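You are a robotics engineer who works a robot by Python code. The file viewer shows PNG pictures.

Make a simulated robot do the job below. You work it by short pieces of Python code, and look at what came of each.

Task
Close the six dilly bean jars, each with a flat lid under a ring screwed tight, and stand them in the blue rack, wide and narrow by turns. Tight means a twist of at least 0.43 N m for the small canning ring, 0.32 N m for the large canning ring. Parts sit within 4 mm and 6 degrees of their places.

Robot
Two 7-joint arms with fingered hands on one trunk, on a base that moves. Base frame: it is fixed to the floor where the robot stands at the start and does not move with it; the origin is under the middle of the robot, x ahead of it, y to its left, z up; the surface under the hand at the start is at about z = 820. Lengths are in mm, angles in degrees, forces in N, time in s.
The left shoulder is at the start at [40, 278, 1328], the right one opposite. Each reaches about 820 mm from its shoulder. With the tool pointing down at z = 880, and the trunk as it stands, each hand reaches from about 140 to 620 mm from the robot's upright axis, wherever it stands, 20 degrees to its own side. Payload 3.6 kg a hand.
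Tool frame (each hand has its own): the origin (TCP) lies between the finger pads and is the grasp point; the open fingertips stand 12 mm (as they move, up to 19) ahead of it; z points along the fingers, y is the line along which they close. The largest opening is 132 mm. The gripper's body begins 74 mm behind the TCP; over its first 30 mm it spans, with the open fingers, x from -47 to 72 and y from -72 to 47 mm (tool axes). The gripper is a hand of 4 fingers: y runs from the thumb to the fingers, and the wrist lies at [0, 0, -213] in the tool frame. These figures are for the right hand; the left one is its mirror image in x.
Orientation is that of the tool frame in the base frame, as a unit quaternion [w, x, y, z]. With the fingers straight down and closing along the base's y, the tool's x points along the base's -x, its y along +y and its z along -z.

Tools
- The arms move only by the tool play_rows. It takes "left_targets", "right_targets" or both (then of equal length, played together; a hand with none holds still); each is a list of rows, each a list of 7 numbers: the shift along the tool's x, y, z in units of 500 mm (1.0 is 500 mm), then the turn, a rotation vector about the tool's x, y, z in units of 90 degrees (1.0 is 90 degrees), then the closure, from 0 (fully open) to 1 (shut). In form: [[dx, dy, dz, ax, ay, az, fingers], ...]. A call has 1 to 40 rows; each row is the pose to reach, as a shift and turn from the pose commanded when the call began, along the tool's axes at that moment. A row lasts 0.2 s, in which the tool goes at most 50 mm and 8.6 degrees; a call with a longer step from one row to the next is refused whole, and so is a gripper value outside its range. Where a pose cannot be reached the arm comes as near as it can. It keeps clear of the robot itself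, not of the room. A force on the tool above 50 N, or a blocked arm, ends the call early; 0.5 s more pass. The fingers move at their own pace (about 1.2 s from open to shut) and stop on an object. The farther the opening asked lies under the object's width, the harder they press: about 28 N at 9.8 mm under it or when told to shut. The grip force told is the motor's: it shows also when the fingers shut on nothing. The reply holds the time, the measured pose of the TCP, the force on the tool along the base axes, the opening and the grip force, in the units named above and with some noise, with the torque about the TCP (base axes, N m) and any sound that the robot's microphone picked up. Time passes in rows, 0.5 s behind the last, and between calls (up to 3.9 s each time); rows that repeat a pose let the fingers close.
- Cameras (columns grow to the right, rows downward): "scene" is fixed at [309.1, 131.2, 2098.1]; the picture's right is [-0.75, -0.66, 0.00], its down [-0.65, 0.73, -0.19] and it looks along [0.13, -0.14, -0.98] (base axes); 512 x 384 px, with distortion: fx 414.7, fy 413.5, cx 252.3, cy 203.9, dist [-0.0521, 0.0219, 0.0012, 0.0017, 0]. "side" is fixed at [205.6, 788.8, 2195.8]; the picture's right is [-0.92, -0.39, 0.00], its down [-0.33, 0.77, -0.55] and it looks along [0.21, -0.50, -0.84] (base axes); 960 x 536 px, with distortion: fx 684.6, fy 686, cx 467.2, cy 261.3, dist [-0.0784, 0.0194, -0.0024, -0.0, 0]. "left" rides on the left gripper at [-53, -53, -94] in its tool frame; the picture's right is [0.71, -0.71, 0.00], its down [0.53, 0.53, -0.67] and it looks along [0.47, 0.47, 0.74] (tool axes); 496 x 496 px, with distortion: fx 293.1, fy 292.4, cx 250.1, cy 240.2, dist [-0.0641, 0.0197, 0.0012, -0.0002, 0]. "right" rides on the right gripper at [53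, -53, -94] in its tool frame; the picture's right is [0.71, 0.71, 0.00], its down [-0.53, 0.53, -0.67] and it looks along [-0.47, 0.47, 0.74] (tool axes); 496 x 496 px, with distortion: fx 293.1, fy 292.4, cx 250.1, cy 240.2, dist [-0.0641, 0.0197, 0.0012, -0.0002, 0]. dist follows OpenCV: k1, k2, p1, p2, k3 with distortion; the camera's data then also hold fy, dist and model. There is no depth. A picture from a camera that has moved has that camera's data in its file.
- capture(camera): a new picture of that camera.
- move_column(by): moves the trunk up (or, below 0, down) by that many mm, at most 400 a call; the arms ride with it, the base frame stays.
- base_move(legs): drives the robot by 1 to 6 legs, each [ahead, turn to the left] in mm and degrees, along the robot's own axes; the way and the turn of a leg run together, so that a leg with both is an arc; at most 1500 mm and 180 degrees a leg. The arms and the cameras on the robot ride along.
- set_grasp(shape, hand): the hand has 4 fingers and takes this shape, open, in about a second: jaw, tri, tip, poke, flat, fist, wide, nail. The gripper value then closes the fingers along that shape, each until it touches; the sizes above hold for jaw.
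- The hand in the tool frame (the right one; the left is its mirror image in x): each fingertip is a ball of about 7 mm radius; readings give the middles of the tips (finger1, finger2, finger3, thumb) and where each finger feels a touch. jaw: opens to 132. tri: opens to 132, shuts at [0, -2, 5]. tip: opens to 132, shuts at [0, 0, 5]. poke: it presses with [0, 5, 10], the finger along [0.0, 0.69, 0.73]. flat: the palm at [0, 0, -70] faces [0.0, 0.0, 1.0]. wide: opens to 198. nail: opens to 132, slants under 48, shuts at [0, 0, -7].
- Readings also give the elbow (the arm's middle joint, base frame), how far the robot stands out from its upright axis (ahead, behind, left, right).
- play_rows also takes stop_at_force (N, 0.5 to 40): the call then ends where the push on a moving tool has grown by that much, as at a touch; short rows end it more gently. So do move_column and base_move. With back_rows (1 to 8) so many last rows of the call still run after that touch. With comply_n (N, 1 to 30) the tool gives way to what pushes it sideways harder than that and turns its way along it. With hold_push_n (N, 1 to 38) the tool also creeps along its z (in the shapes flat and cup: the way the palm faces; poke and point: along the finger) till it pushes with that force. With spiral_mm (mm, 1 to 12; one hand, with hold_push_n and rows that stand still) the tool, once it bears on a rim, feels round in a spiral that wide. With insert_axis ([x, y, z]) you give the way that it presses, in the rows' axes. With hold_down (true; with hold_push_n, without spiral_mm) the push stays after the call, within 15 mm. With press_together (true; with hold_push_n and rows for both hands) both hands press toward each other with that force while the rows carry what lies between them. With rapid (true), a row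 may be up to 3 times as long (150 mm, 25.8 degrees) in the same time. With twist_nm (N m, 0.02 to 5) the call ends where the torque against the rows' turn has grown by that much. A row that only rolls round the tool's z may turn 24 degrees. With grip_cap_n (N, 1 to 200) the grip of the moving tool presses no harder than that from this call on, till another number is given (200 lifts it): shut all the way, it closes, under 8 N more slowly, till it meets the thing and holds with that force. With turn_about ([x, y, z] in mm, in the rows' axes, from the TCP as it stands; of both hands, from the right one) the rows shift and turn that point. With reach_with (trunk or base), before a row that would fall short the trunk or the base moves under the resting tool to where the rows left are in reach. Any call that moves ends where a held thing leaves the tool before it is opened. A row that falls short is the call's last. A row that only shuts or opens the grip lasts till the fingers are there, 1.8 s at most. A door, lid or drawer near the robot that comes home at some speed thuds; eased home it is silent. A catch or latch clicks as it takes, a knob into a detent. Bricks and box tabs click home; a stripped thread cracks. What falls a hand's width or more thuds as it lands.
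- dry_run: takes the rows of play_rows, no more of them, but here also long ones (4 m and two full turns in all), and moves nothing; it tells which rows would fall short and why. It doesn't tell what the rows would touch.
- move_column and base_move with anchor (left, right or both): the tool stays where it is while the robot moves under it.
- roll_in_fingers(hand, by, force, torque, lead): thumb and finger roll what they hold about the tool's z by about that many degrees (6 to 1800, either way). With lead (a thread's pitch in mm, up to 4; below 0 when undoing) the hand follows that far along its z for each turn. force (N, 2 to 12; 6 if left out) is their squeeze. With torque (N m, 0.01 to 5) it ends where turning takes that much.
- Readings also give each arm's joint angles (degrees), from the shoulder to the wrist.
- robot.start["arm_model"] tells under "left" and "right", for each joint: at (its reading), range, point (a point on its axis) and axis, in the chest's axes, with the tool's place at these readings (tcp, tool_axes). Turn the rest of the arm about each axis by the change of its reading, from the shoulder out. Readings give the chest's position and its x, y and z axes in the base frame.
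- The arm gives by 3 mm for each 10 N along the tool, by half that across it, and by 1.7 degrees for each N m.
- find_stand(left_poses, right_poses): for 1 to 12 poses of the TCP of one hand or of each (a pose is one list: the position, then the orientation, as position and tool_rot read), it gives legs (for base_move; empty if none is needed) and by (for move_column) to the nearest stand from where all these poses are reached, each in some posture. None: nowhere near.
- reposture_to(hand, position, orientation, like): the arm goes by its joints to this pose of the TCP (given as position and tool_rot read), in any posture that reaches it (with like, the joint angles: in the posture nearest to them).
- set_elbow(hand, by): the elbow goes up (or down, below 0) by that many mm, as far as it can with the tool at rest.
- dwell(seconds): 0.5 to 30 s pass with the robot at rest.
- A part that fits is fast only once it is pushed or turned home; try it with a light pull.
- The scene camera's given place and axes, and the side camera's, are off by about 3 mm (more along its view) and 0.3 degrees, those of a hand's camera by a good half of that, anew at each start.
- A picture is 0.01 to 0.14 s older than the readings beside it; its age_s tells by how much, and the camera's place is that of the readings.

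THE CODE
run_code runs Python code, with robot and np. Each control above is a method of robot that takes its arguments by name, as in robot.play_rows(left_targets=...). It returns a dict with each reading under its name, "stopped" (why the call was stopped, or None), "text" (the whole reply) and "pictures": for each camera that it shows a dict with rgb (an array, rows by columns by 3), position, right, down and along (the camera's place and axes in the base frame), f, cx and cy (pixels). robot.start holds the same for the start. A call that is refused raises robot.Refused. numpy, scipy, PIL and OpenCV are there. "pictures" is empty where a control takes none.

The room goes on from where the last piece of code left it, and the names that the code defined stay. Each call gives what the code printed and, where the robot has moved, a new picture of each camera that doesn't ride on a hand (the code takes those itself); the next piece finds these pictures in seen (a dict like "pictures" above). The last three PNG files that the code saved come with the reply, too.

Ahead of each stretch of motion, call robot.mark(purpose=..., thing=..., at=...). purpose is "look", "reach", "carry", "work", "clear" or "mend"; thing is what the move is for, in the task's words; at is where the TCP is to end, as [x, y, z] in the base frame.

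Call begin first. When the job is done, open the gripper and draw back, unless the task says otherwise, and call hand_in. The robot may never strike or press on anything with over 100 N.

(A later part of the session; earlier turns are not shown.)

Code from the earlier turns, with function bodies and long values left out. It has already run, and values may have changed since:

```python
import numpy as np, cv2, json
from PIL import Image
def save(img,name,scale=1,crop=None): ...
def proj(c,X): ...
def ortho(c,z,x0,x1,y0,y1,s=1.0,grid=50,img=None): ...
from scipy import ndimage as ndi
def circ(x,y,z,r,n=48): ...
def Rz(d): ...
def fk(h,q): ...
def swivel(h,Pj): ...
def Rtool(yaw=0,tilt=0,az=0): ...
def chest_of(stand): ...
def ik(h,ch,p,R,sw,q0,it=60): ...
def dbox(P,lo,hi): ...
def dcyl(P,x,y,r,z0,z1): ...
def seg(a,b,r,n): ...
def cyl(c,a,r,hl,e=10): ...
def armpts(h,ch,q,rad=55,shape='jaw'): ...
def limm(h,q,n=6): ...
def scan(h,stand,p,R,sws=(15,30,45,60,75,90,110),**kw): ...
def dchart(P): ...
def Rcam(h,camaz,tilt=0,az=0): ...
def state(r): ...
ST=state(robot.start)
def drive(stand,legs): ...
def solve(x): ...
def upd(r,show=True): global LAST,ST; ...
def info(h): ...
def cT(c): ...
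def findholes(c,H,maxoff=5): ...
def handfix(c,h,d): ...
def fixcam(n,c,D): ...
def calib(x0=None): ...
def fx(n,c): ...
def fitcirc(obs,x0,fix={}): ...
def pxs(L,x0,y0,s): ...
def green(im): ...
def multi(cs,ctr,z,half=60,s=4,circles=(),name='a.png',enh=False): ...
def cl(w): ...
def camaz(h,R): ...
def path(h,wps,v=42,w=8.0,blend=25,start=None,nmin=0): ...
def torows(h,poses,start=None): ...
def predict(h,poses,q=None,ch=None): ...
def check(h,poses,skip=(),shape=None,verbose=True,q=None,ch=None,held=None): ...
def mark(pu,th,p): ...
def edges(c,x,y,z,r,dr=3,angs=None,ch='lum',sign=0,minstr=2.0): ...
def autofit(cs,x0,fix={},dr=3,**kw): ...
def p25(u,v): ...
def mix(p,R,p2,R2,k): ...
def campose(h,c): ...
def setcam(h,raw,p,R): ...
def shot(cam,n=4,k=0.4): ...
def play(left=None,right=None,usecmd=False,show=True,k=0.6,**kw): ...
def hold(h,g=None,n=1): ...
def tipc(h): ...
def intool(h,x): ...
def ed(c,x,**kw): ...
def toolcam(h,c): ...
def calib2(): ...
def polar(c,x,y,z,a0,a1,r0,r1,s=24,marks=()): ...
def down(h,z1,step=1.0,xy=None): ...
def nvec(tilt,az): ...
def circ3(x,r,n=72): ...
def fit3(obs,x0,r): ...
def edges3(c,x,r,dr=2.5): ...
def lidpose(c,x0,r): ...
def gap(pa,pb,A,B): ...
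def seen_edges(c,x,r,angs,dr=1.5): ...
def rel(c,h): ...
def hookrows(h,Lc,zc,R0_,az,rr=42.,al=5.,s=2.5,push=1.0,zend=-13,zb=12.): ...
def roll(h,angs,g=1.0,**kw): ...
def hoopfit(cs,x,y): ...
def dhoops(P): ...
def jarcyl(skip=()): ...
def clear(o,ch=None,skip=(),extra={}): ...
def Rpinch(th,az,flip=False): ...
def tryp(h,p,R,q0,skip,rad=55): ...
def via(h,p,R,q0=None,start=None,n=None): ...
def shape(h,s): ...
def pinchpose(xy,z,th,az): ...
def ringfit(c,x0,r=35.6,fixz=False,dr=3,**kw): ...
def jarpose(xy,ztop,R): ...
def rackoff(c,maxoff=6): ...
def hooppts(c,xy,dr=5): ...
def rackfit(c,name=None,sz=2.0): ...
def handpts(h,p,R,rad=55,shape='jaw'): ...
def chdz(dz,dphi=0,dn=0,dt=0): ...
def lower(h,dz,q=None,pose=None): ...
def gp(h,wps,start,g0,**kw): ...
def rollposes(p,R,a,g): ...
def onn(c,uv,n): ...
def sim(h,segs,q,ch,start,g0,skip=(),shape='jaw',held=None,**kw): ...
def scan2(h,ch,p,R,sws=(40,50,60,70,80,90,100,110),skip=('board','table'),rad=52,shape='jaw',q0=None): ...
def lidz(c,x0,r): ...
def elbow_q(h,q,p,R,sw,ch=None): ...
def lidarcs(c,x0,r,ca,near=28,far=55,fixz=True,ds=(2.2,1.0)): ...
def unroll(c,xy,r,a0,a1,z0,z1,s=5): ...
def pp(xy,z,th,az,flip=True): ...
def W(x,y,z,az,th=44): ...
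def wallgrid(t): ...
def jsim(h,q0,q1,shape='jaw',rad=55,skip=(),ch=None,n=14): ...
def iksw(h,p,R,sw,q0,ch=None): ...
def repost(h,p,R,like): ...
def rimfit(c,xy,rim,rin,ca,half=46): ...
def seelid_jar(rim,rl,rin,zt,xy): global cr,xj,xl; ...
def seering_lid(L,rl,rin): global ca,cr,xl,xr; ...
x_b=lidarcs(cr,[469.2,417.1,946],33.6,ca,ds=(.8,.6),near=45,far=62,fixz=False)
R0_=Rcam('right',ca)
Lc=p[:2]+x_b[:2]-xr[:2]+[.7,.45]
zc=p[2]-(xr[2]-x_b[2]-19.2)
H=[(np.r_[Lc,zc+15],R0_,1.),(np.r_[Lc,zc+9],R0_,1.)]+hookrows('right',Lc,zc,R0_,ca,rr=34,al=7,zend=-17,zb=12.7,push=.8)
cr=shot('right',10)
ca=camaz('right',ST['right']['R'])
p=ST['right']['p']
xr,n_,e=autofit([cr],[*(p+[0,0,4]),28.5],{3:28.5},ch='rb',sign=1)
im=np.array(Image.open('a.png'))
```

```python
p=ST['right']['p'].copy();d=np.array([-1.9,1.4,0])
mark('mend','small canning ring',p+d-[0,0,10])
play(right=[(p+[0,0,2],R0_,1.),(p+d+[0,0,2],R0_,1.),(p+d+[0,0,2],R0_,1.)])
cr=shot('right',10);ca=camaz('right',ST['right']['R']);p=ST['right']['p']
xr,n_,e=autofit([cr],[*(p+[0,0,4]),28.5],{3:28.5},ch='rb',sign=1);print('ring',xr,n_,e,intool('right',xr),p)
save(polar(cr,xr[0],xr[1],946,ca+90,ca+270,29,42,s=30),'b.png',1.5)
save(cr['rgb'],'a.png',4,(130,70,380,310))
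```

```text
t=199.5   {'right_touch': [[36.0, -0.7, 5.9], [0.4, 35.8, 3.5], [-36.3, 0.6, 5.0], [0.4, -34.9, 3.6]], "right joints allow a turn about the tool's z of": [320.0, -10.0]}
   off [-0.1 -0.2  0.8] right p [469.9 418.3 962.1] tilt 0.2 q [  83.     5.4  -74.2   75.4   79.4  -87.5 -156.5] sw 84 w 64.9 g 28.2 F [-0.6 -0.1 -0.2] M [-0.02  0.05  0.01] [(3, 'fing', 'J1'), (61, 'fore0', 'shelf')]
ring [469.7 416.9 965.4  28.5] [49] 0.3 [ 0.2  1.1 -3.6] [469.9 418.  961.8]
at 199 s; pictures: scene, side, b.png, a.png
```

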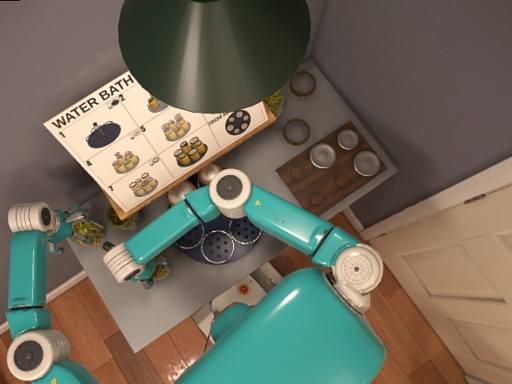

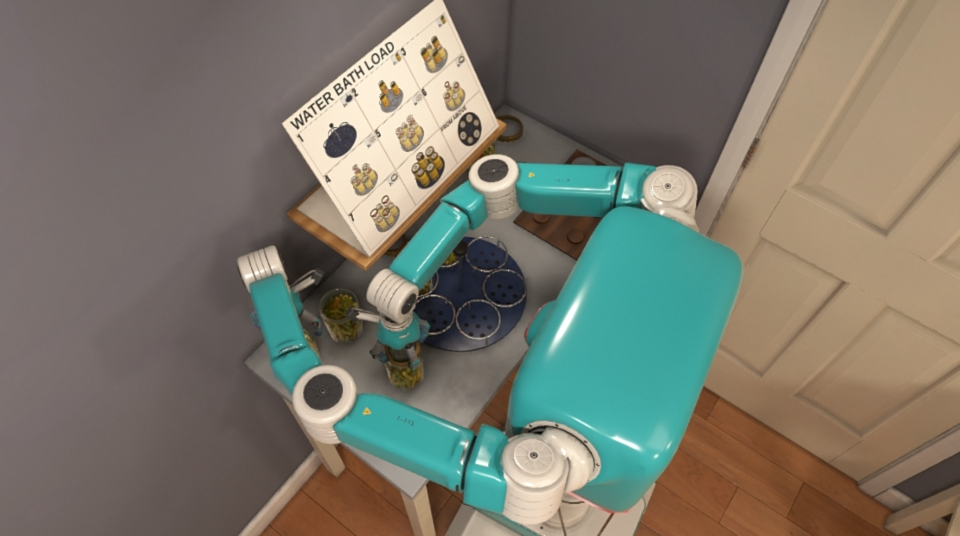

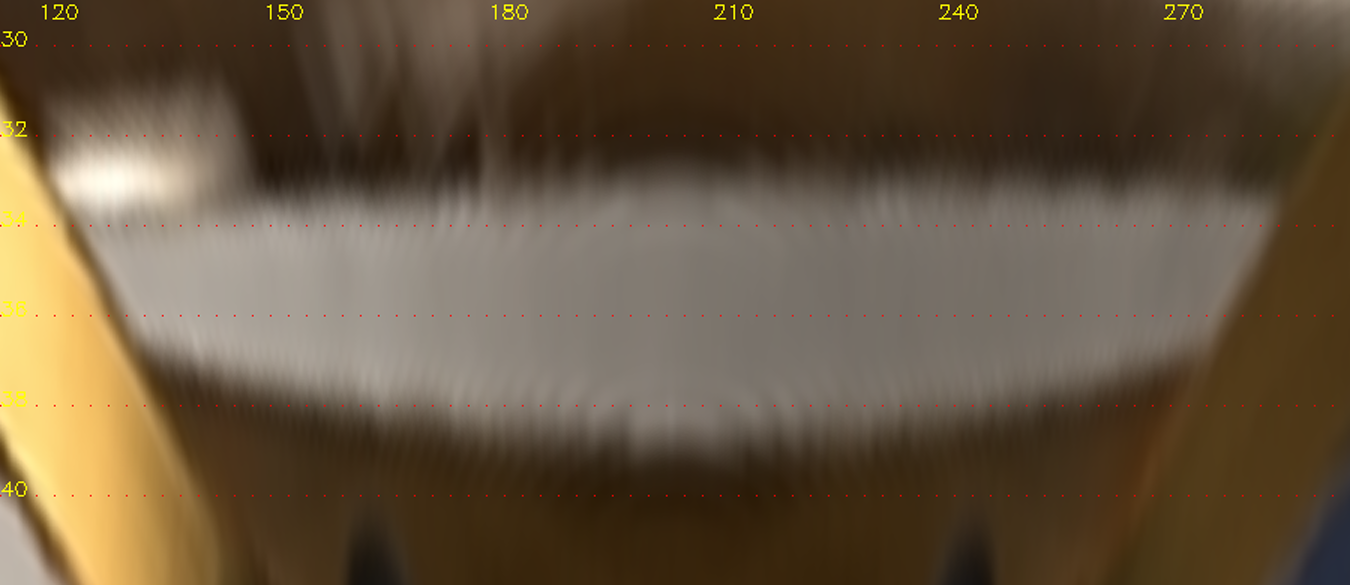

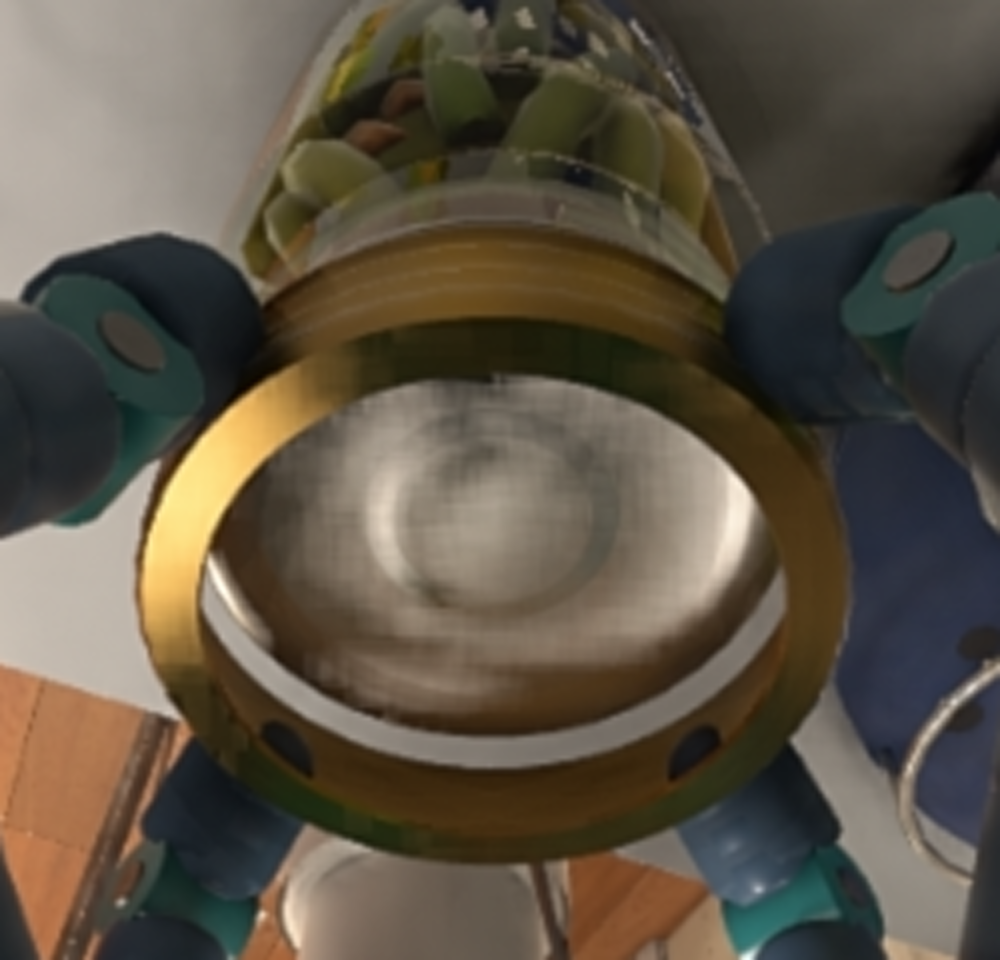

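```python
p=ST['right']['p'].copy();xy=p[:2]+[.3,.3]
mark('carry','small canning ring',[*xy,950])
play(right=[(np.r_[xy,z],R0_,1.) for z in np.arange(p[2]-1.2,944,-1.3)],stop_at_force=6)
cr=shot('right',6);save(cr['rgb'],'a.png',4,(130,70,380,310))
```

```text
t=201.4 STOP: stopped in row 7 (right hand): the force on the tool changed by as much as was asked; the commanded pose now lies on the row's line, as far along as the tool got {'right_touch': [[36.1, 0.3, 4.6], [0.7, 36.1, 4.2], [-35.9, -0.1, 5.4], [-1.1, -35.5, 4.1]], "right joints allow a turn about the tool's z of": [320.0, -10.0], 'stopped in row 7 (right hand)': "the force on the tool changed by as much as was asked; the commanded pose now lies on the row's line, as far along as the tool got"}
   off [-0.8  0.8 12.9] right p [469.4 419.1 957.9] tilt 0.2 q [  82.7    4.9  -74.5   74.5   79.2  -87.3 -156.9] sw 84 w 65.4 g 27.9 F [ 0.4  0.5 -0.2] M [ 0.03 -0.   -0.01] [(-2, 'fing', 'J1'), (60, 'fore0', 'shelf')]
at 201 s; pictures: scene, side, a.png
```

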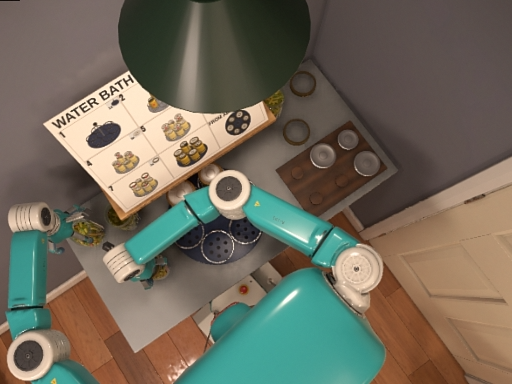

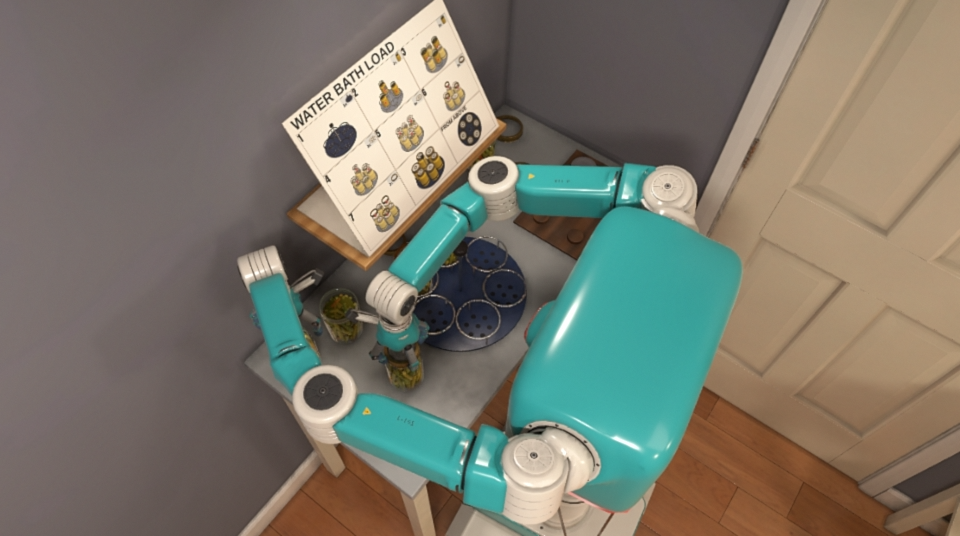

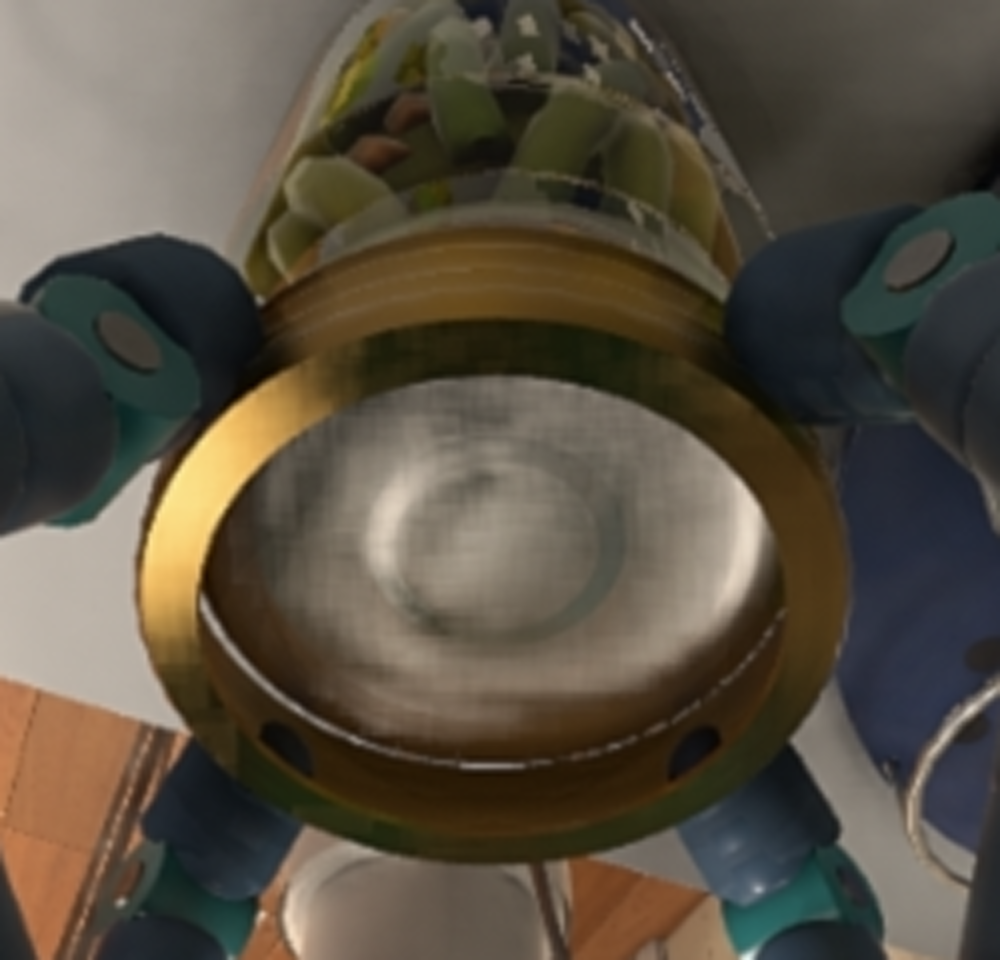

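```python
cprev=None
cr=shot('right',12);ca=camaz('right',ST['right']['R']);p=ST['right']['p']
xr,n_,e=autofit([cr],[*(p+[0,0,4]),28.5],{3:28.5},ch='rb',sign=1);print('ring',xr,n_,e,intool('right',xr),p)
save(polar(cr,xr[0],xr[1],945.5,ca+90,ca+270,29,40,s=36),'b.png',1.5)
save(polar(cr,xr[0],xr[1],944.5,ca-60,ca+60,32,46,s=36),'a.png',1.5)
print(LAST['text'][-700:])
```

```text
ring [468.6 417.4 960.2  28.5] [46] 0.3 [-0.1  1.3 -3. ] [469.1 418.6 957.2]
1, 5.5], [-0.8, -37.8, 3.9]]
right_touch: [[36.1, 0.3, 4.6], [0.7, 36.1, 4.2], [-35.9, -0.1, 5.4], [-1.1, -35.5, 4.1]]
right_joint angles: [82.7, 4.9, -74.5, 74.5, 79.2, -87.3, -156.9]
right_elbow: [471.4, 15.5, 1190.2]
right joints allow a turn about the tool's z of: [320.0, -10.0]
trunk travel left (down, up): [-511.0, 165.0]
robot x, y, heading: [154.4, 245.8, -5.9]
stands out: [671.0, 260.0, 385.0, 352.0]
chest position: [157.3, 245.9, 1234.4]
chest axes: [[0.9948, -0.1012, -0.0095], [0.1012, 0.9949, 0.0], [0.0095, -0.001, 1.0]]
stopped in row 7 (right hand): the force on the tool changed by as much as was asked; the commanded pose now lies on the row's line, as far along as the tool got
at 201 s; pictures: b.png, a.png
```

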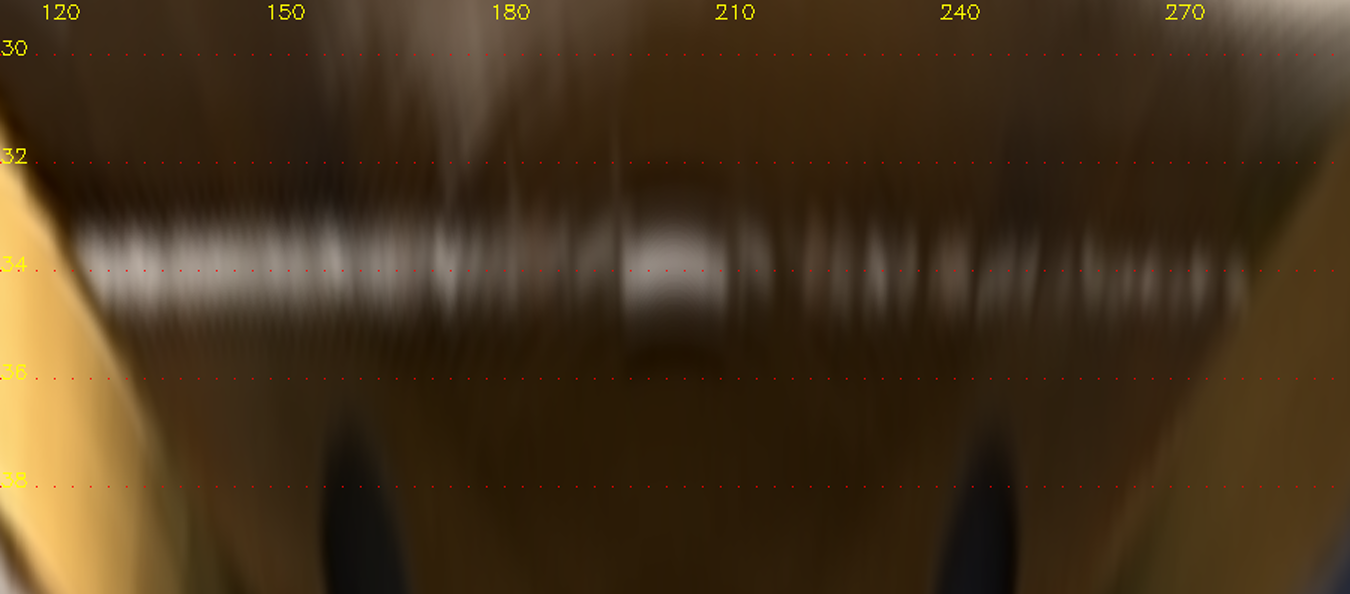

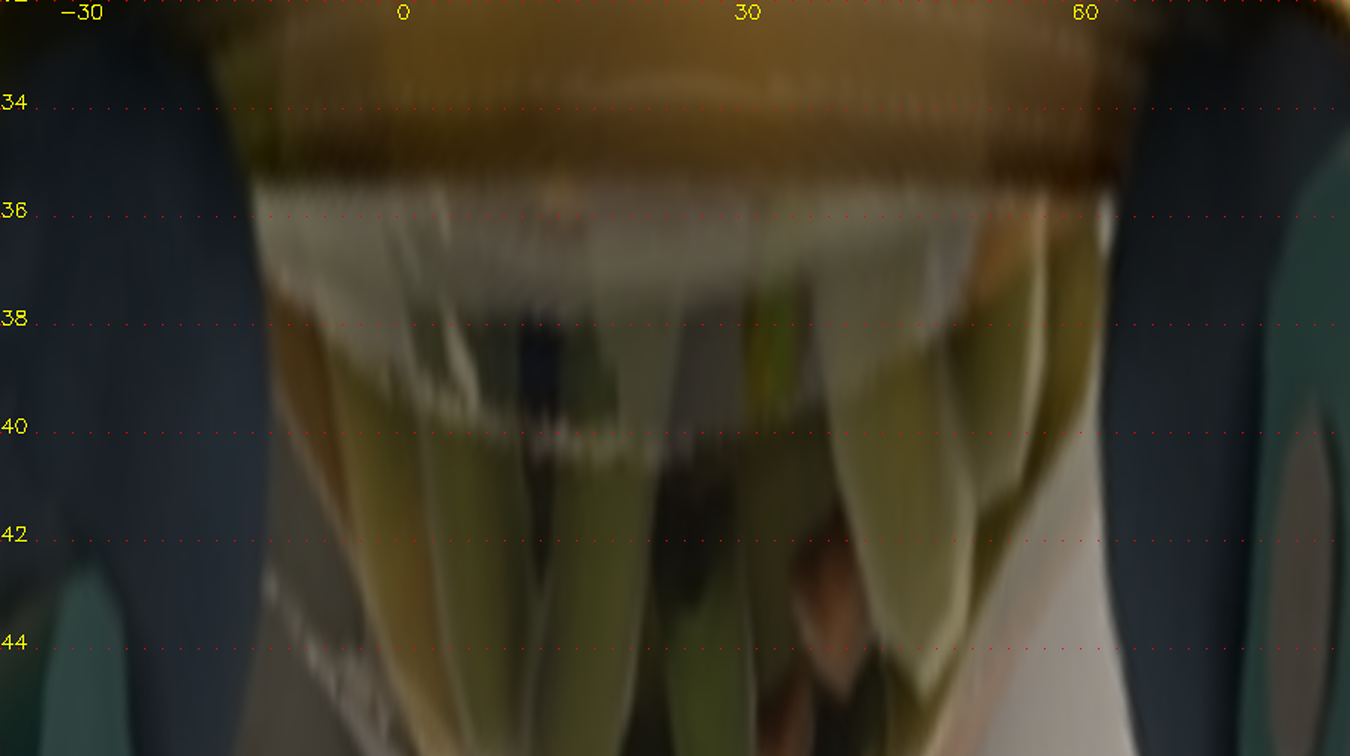

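```python
p=ST['right']['p'].copy();xy=p[:2]+[1.1,-.45]
play(right=[(np.r_[xy,p[2]+.3],R0_,1.)]*2+[(np.r_[xy,z],R0_,1.) for z in np.arange(p[2]-1.2,944,-1.3)],stop_at_force=7)
cr=shot('right',6);save(cr['rgb'],'a.png',4,(130,70,380,310))
```

```text
t=204.3 STOP: stopped in row 12 (right hand): the force on the tool changed by as much as was asked; the commanded pose now lies on the row's line, as far along as the tool got {'right_touch': [[35.3, 0.3, 5.1], [0.0, 36.2, 3.7], [-35.4, 0.7, 5.0], [0.6, -35.7, 4.7]], "right joints allow a turn about the tool's z of": [310.0, -10.0], 'stopped in row 12 (right hand)': "the force on the tool changed by as much as was asked; the commanded pose now lies on the row's line, as far along as the tool got"}
   off [1.1 0.2 4.4] right p [471.3 418.3 948.7] tilt 0.2 q [  81.9    4.4  -75.    73.5   78.8  -86.8 -157.7] sw 84 w 65.5 g 28.3 F [ 2.1 -0.1  1.9] M [ 0.09 -0.01  0.02] [(-8, 'fing', 'J1'), (57, 'fore0', 'shelf')]
at 204 s; pictures: scene, side, a.png
```

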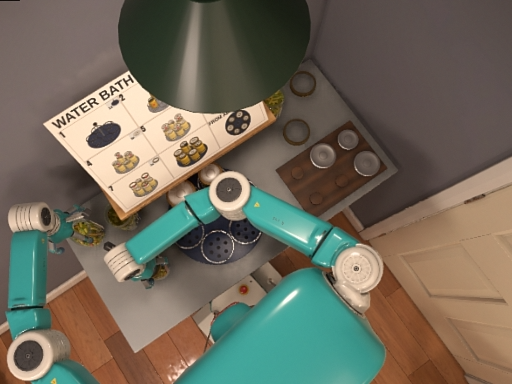

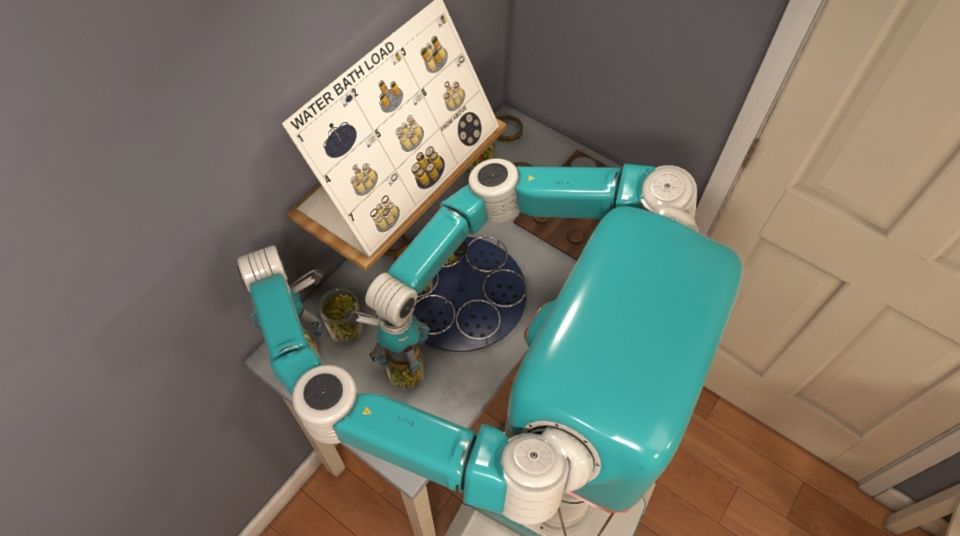

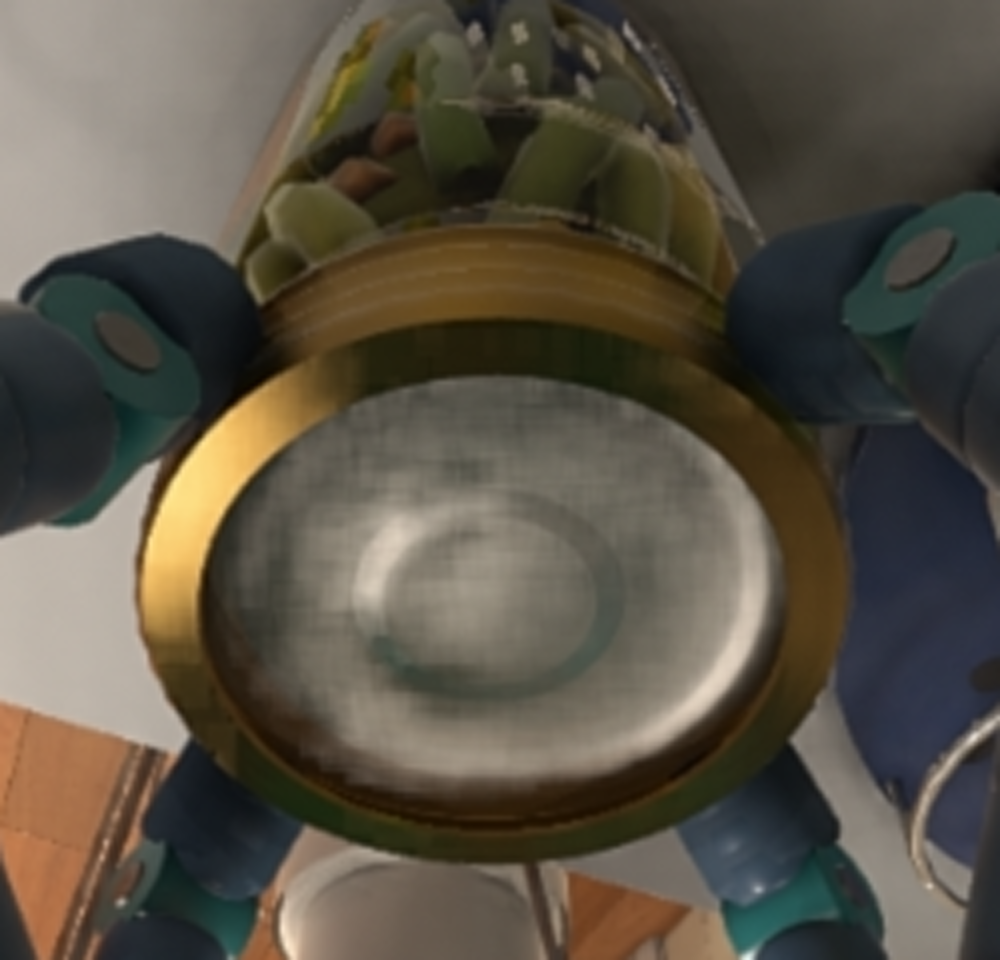

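```python
B=check('right',rollposes(ST['right']['p'],ST['right']['R'],320,cl(65)),skip=('J1',));print(gap(None,None,[(ST['left']['q'],0)],B))
mark('work','small canning ring',ST['right']['p']-[0,0,5])
r=roll('right',np.r_[np.arange(12,241,12),np.arange(248,305,7)],hold_push_n=9,twist_nm=0.14)
c0=shot('right',8);save(c0['rgb'],'a.png',4,(130,70,380,310))
```

```text
right 27 rows; end q [  59.2   -9.1  -44.4   72.4   39.9 -110.8  147.8] sw 38 lim 4 err 0.000 [(41, ('cam', 'shelf'), 3), (53, ('fore0', 'shelf'), 7), (61, ('fore0', 'chart'), 6), (62, ('fore0', 'knob'), 25), (63, ('fore', 'shelf'), 7)]
62
t=210.4 stopped in row 28 (right hand): the torque grew by the amount asked; the commanded pose is now the measured one | turned 287.1 {}
right p [470.  420.3 944.2] tilt 0.0 q [  59.    -8.9  -45.    72.5   40.4 -110.2  115.3] sw 38 w 65.5 g 27.9 F [0.7 0.5 2.6] M [ 0.04  0.06 -0.04] [(-9, 'fing', 'J1'), (62, 'fore0', 'knob')]
at 210 s; pictures: scene, side, a.png
```

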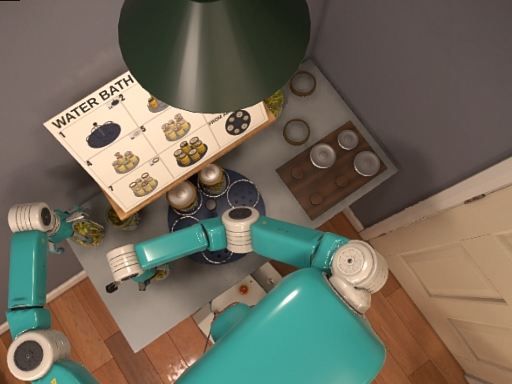

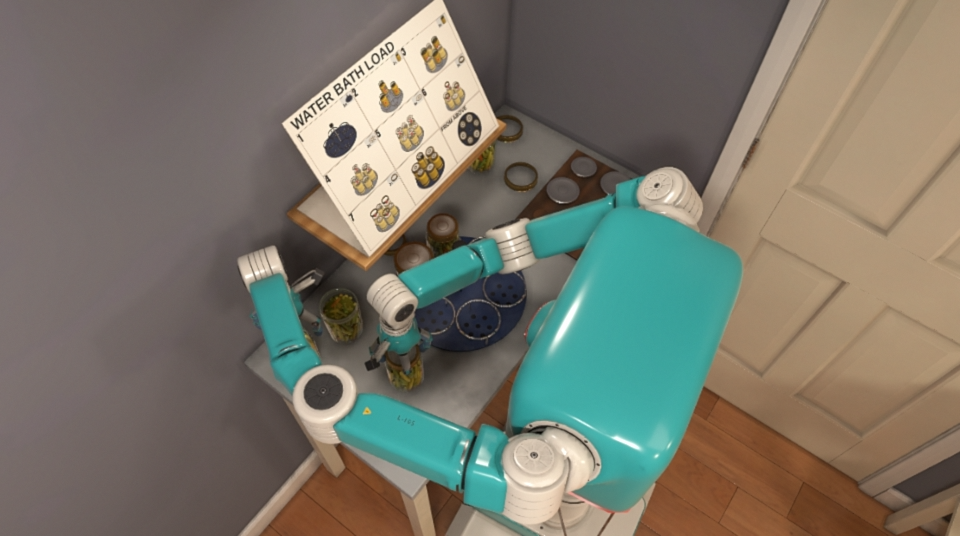

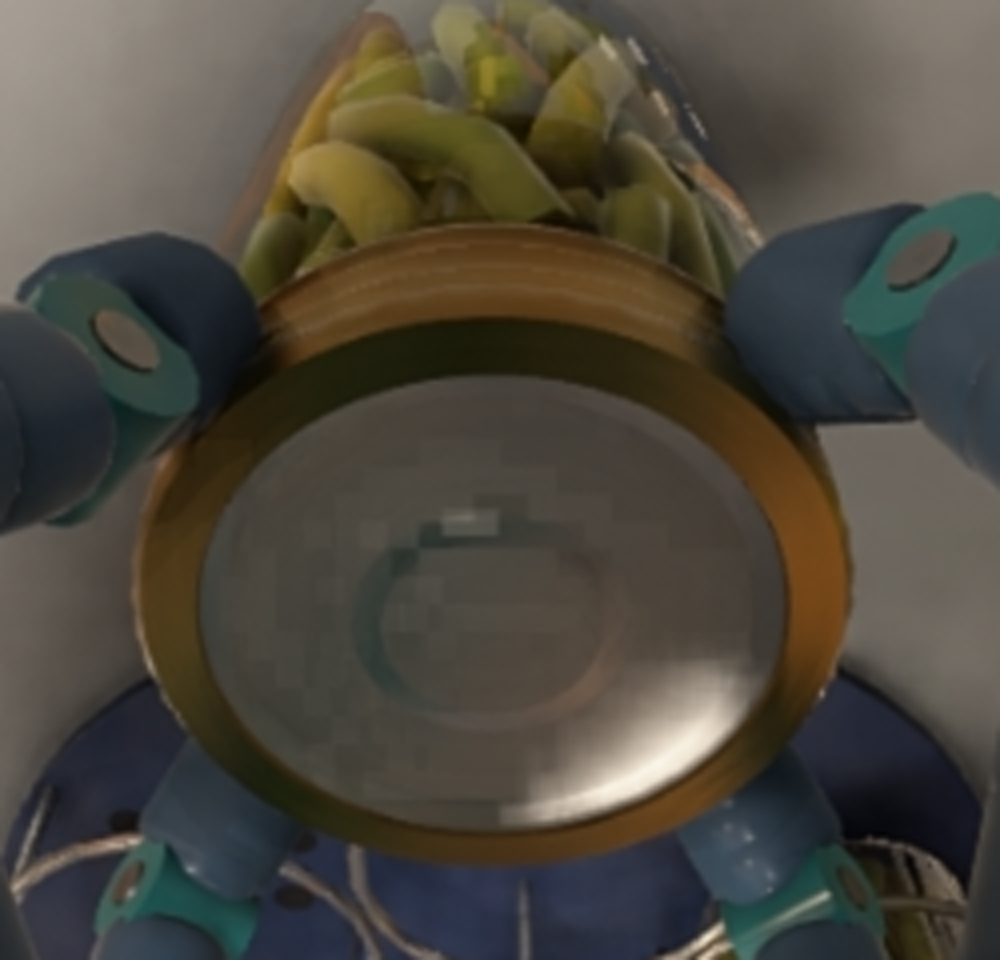

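```python
def relrot(ca_,cb_):
    ims=[]
    for c in(ca_,cb_):
        s=c['ST']['right'];a=camaz('right',s['R']);x=autofit([c],[*(s['p']+[0,0,3.5]),28.5 if s['w']<72 else 35.6],{3:28.5 if s['w']<72 else 35.6},ch='rb',sign=1)[0]
        ims.append(unroll(c,x[:2],34 if s['w']<72 else 37,a-45,a+45,x[2]-75,x[2]-28))
    save(np.vstack(ims),'a.png',1.5)
    G=[ndi.gaussian_filter(cv2.cvtColor(i,cv2.COLOR_RGB2GRAY).astype(np.float32),2) for i in ims];G=[g-ndi.gaussian_filter(g,20) for g in G]
    m=cv2.matchTemplate(G[1],G[0][20:-20,170:-170],cv2.TM_CCOEFF_NORMED);iy,ix=np.unravel_index(m.argmax(),m.shape)
    print('jar lags the hand by %.1f deg (match %.2f, dz %.1f)'%((ix-170)/7,m.max(),(iy-20)/5))
r=roll('right',np.r_[0,0,0,0,1.5,3,4.5,5,5,5],hold_push_n=34)
c1=shot('right',8);relrot(c0,c1);print(ST['right']['tips'])
```

```text
t=212.6 None | turned 4.0 {'left_mean force': [0.03, -0.13, 0.5], 'right_mean force': [1.23, -3.72, 34.11]}
right p [469.1 418.7 942.6] tilt 0.2 q [  58.4   -9.5  -44.4   72.1   38.9 -110.3  118.4] sw 37 w 65.5 g 27.4 F [ 2.5 -3.7 32.4] M [-0.02  0.13  0.46] [(-9, 'fing', 'J1'), (64, 'fore0', 'knob')]
jar lags the hand by 2.9 deg (match 0.93, dz -0.6)
[[ 39.1  -0.2   4. ]
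 [ -0.1  38.5   4.1]
 [-39.   -0.5   3.5]
 [ -0.8 -37.8   3.9]]
at 213 s; pictures: scene, side, a.png
```

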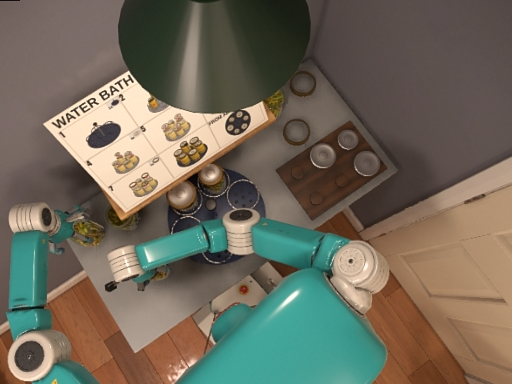

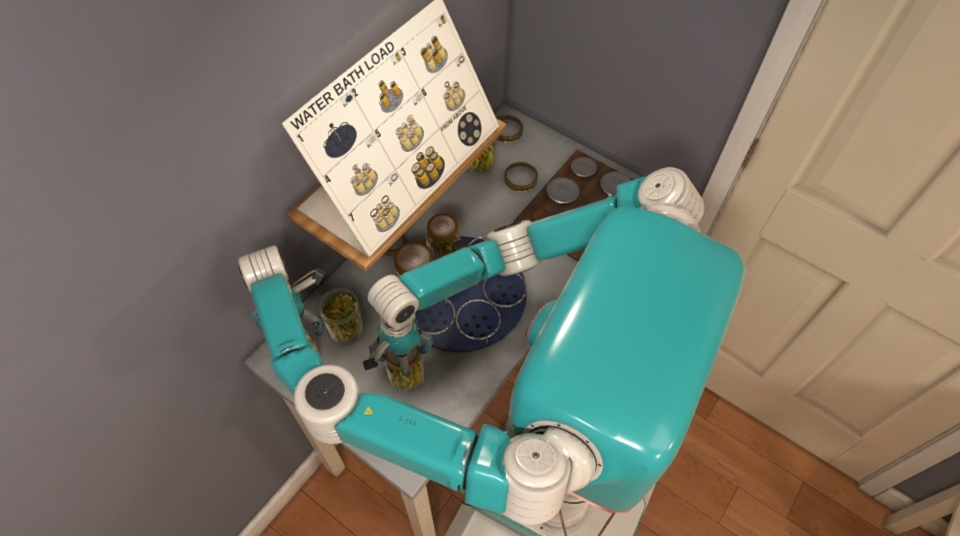

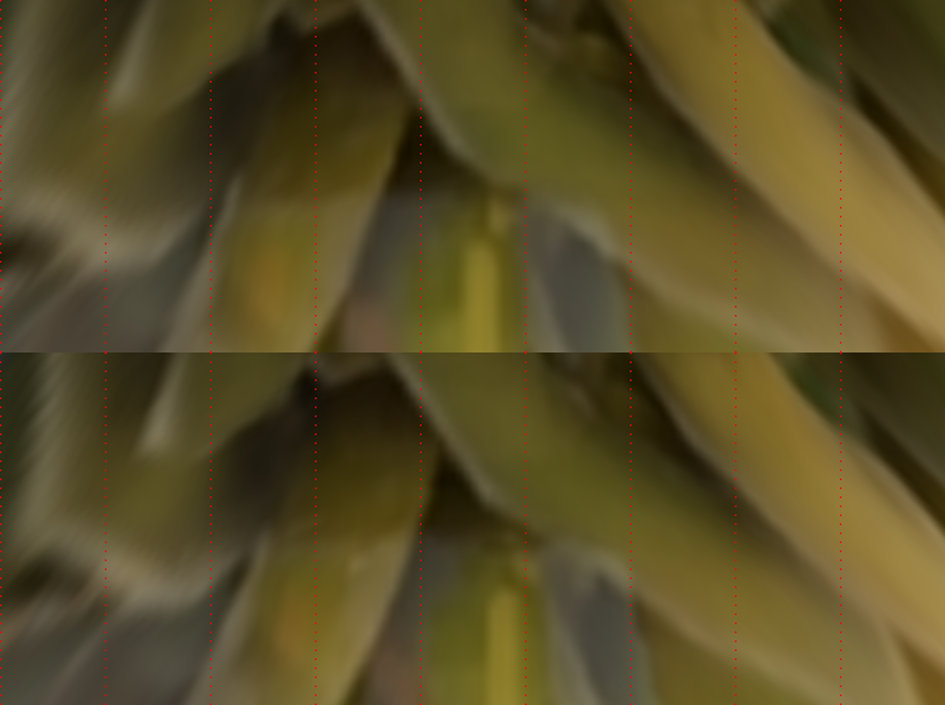

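```python
r=roll('right',np.r_[1.5,3,3.5,3.5,3.5],hold_push_n=35)
c2=shot('right',8);relrot(c0,c2);print(ST['right']['tips'])
```

```text
t=213.8 None | turned 3.2 {'left_mean force': [-0.26, 0.55, 0.21], 'right_mean force': [-1.25, -4.47, 34.37]}
right p [467.6 419.  942.4] tilt 0.3 q [  58.8   -9.3  -44.7   72.3   39.6 -110.2  122. ] sw 38 w 65.5 g 27.4 F [-0.9 -3.9 34.7] M [-0.08  0.15  0.51] [(-12, 'fing', 'J1'), (62, 'fore0', 'knob')]
Traceback (most recent call last):
  File "code136", line 3, in <module>
    c2=shot('right',8);relrot(c0,c2);print(ST['right']['tips'])
                       ~~~~~~^^^^^^^
  File "code135", line 7, in relrot
    save(np.vstack(ims),'a.png',1.5)
         ~~~~~~~~~^^^^^
ValueError: all the input array dimensions except for the concatenation axis must match exactly, but along dimension 1, the array at index 0 has size 630 and the array at index 1 has size 631
at 214 s; pictures: scene, side
```

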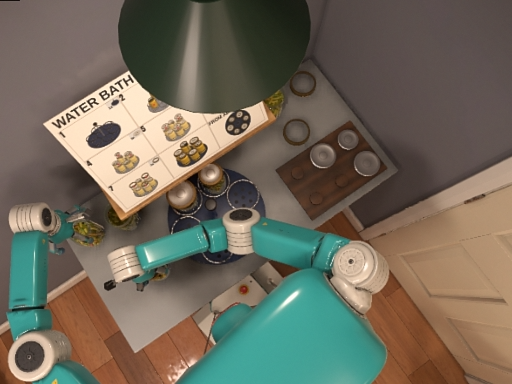

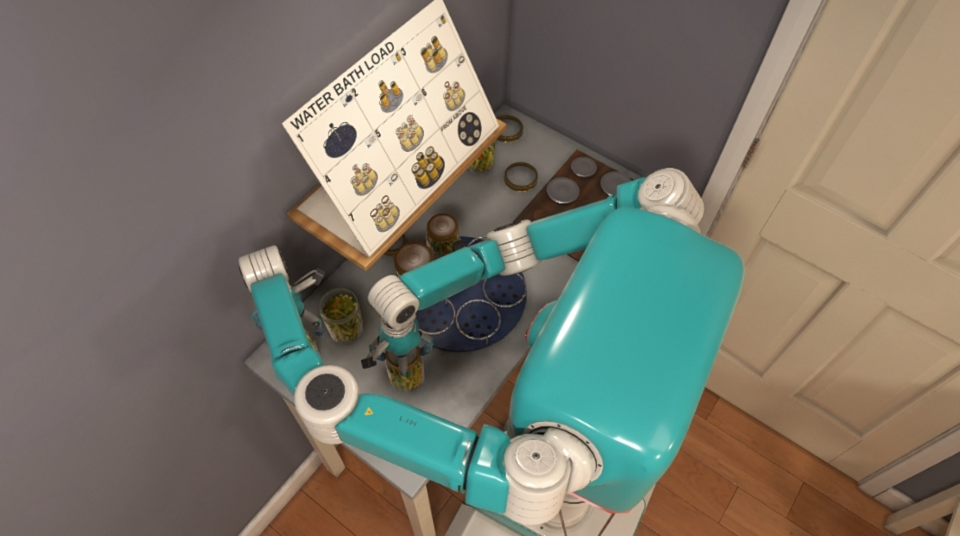

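```python
def unroll(c,xy,r,a0,a1,z0,z1,s=5):
    A,Z=np.meshgrid(np.radians(a0+np.arange(int(round((a1-a0)*7)))/7),z1-np.arange(int(round((z1-z0)*s)))/s)
    uv=proj(c,np.stack([xy[0]+r*np.cos(A.ravel()),xy[1]+r*np.sin(A.ravel()),Z.ravel()],1)).astype(np.float32)
    return cv2.remap(c['rgb'],uv[:,0].reshape(A.shape),uv[:,1].reshape(A.shape),cv2.INTER_CUBIC)
relrot(c0,c1);relrot(c1,c2);relrot(c0,c2)
save(np.hstack([c['rgb'][100:300,130:380] for c in(c0,c1,c2)]),'b.png',2.4)
```

```text
jar lags the hand by 2.9 deg (match 0.93, dz -0.6)
jar lags the hand by 0.6 deg (match 0.93, dz 0.2)
jar lags the hand by 3.4 deg (match 0.92, dz -0.4)
at 214 s; pictures: a.png, b.png
```

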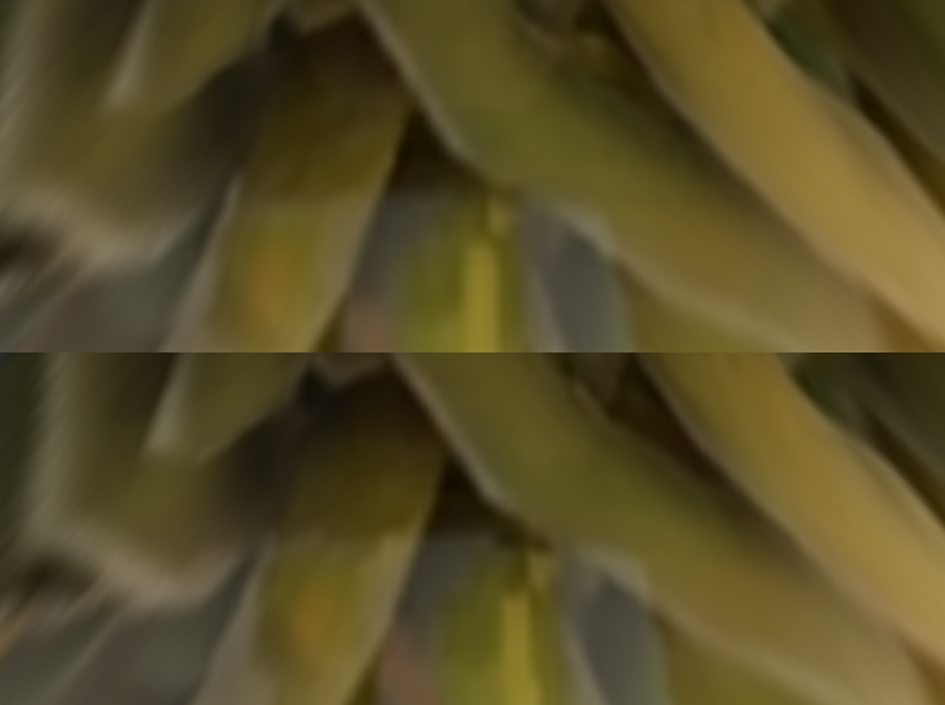

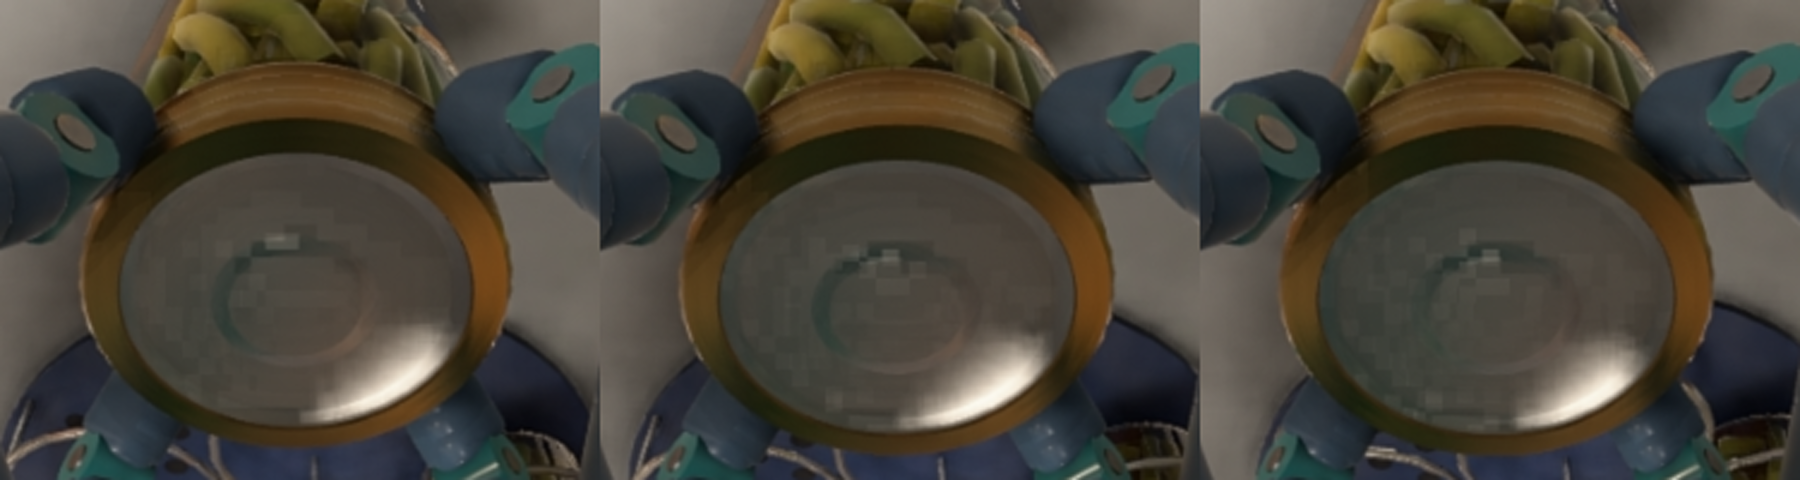

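```python
s=ST['right'];xy=np.array([469.,419.5]);print(camaz('right',s['R']))
def Rside(az,th=88): return Rcam('left',az,th,az)
def sideplan(xy,az,th=88,zopen=886,verbose=True):
    u=np.array([np.cos(np.radians(az)),np.sin(np.radians(az)),0]);R=Rside(az,th);c=np.r_[xy,0]
    return u,R,c
for az in(-105,-90,-15):
    u,R,c=sideplan(xy,az)
    L1=path('left',[([610,545,985],Rcam('left',-103,25,az),0.),(c-135*u+[0,0,915],Rside(az,70),None),(c-90*u+[0,0,888],R,None),(c-5*u+[0,0,886],R,None)],blend=14,v=34)
    A=check('left',L1,skip=('J1',));print(gap(None,None,A,[(ST['right']['q'],0)]))
    print((ST['ch'][0]+ST['ch'][1]@fk('left',A[-1][0])[2][3]).round())
cC=shot('scene',4);save(ortho(cC,0,-200,900,300,1400,.8,grid=100),'a.png')
cL=shot('left',4);save(cL['rgb'],'b.png',1.8)
```

```text
90.51849524457951
left 15 rows; end q [  37.6   25.9  -47.8   51.5  -42.2   87.9 -156.8] sw 62 lim 9 err 0.000 [(3, ('fing', 'J4'), 3), (5, ('fing', 'table'), 14), (21, ('body', 'table'), 14), (28, ('wrist', 'table'), 14), (50, ('fore', 'table'), 14)]
-1
[ 270.  682. 1018.]
left 16 rows; end q [  27.3   32.8  -45.2   70.1  -40.1   68.2 -153.6] sw 62 lim 16 err 0.000 [(5, ('fing', 'table'), 15), (9, ('fing', 'J4'), 4), (21, ('body', 'table'), 15), (31, ('wrist', 'table'), 15), (52, ('fore', 'table'), 15)]
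-7
[ 214.  720. 1002.]
left 21 rows; end q [ -19.9    4.   -29.   107.7 -145.4    0.4  -84.6] sw -9 lim 3 err 0.000 [(5, ('fing', 'table'), 20), (6, ('fore', 'chest'), 14), (7, ('wrist', 'chest'), 14), (21, ('body', 'table'), 20), (22, ('body', 'chest'), 14)]
-22
[-18. 551. 931.]
at 214 s; pictures: a.png, b.png
```

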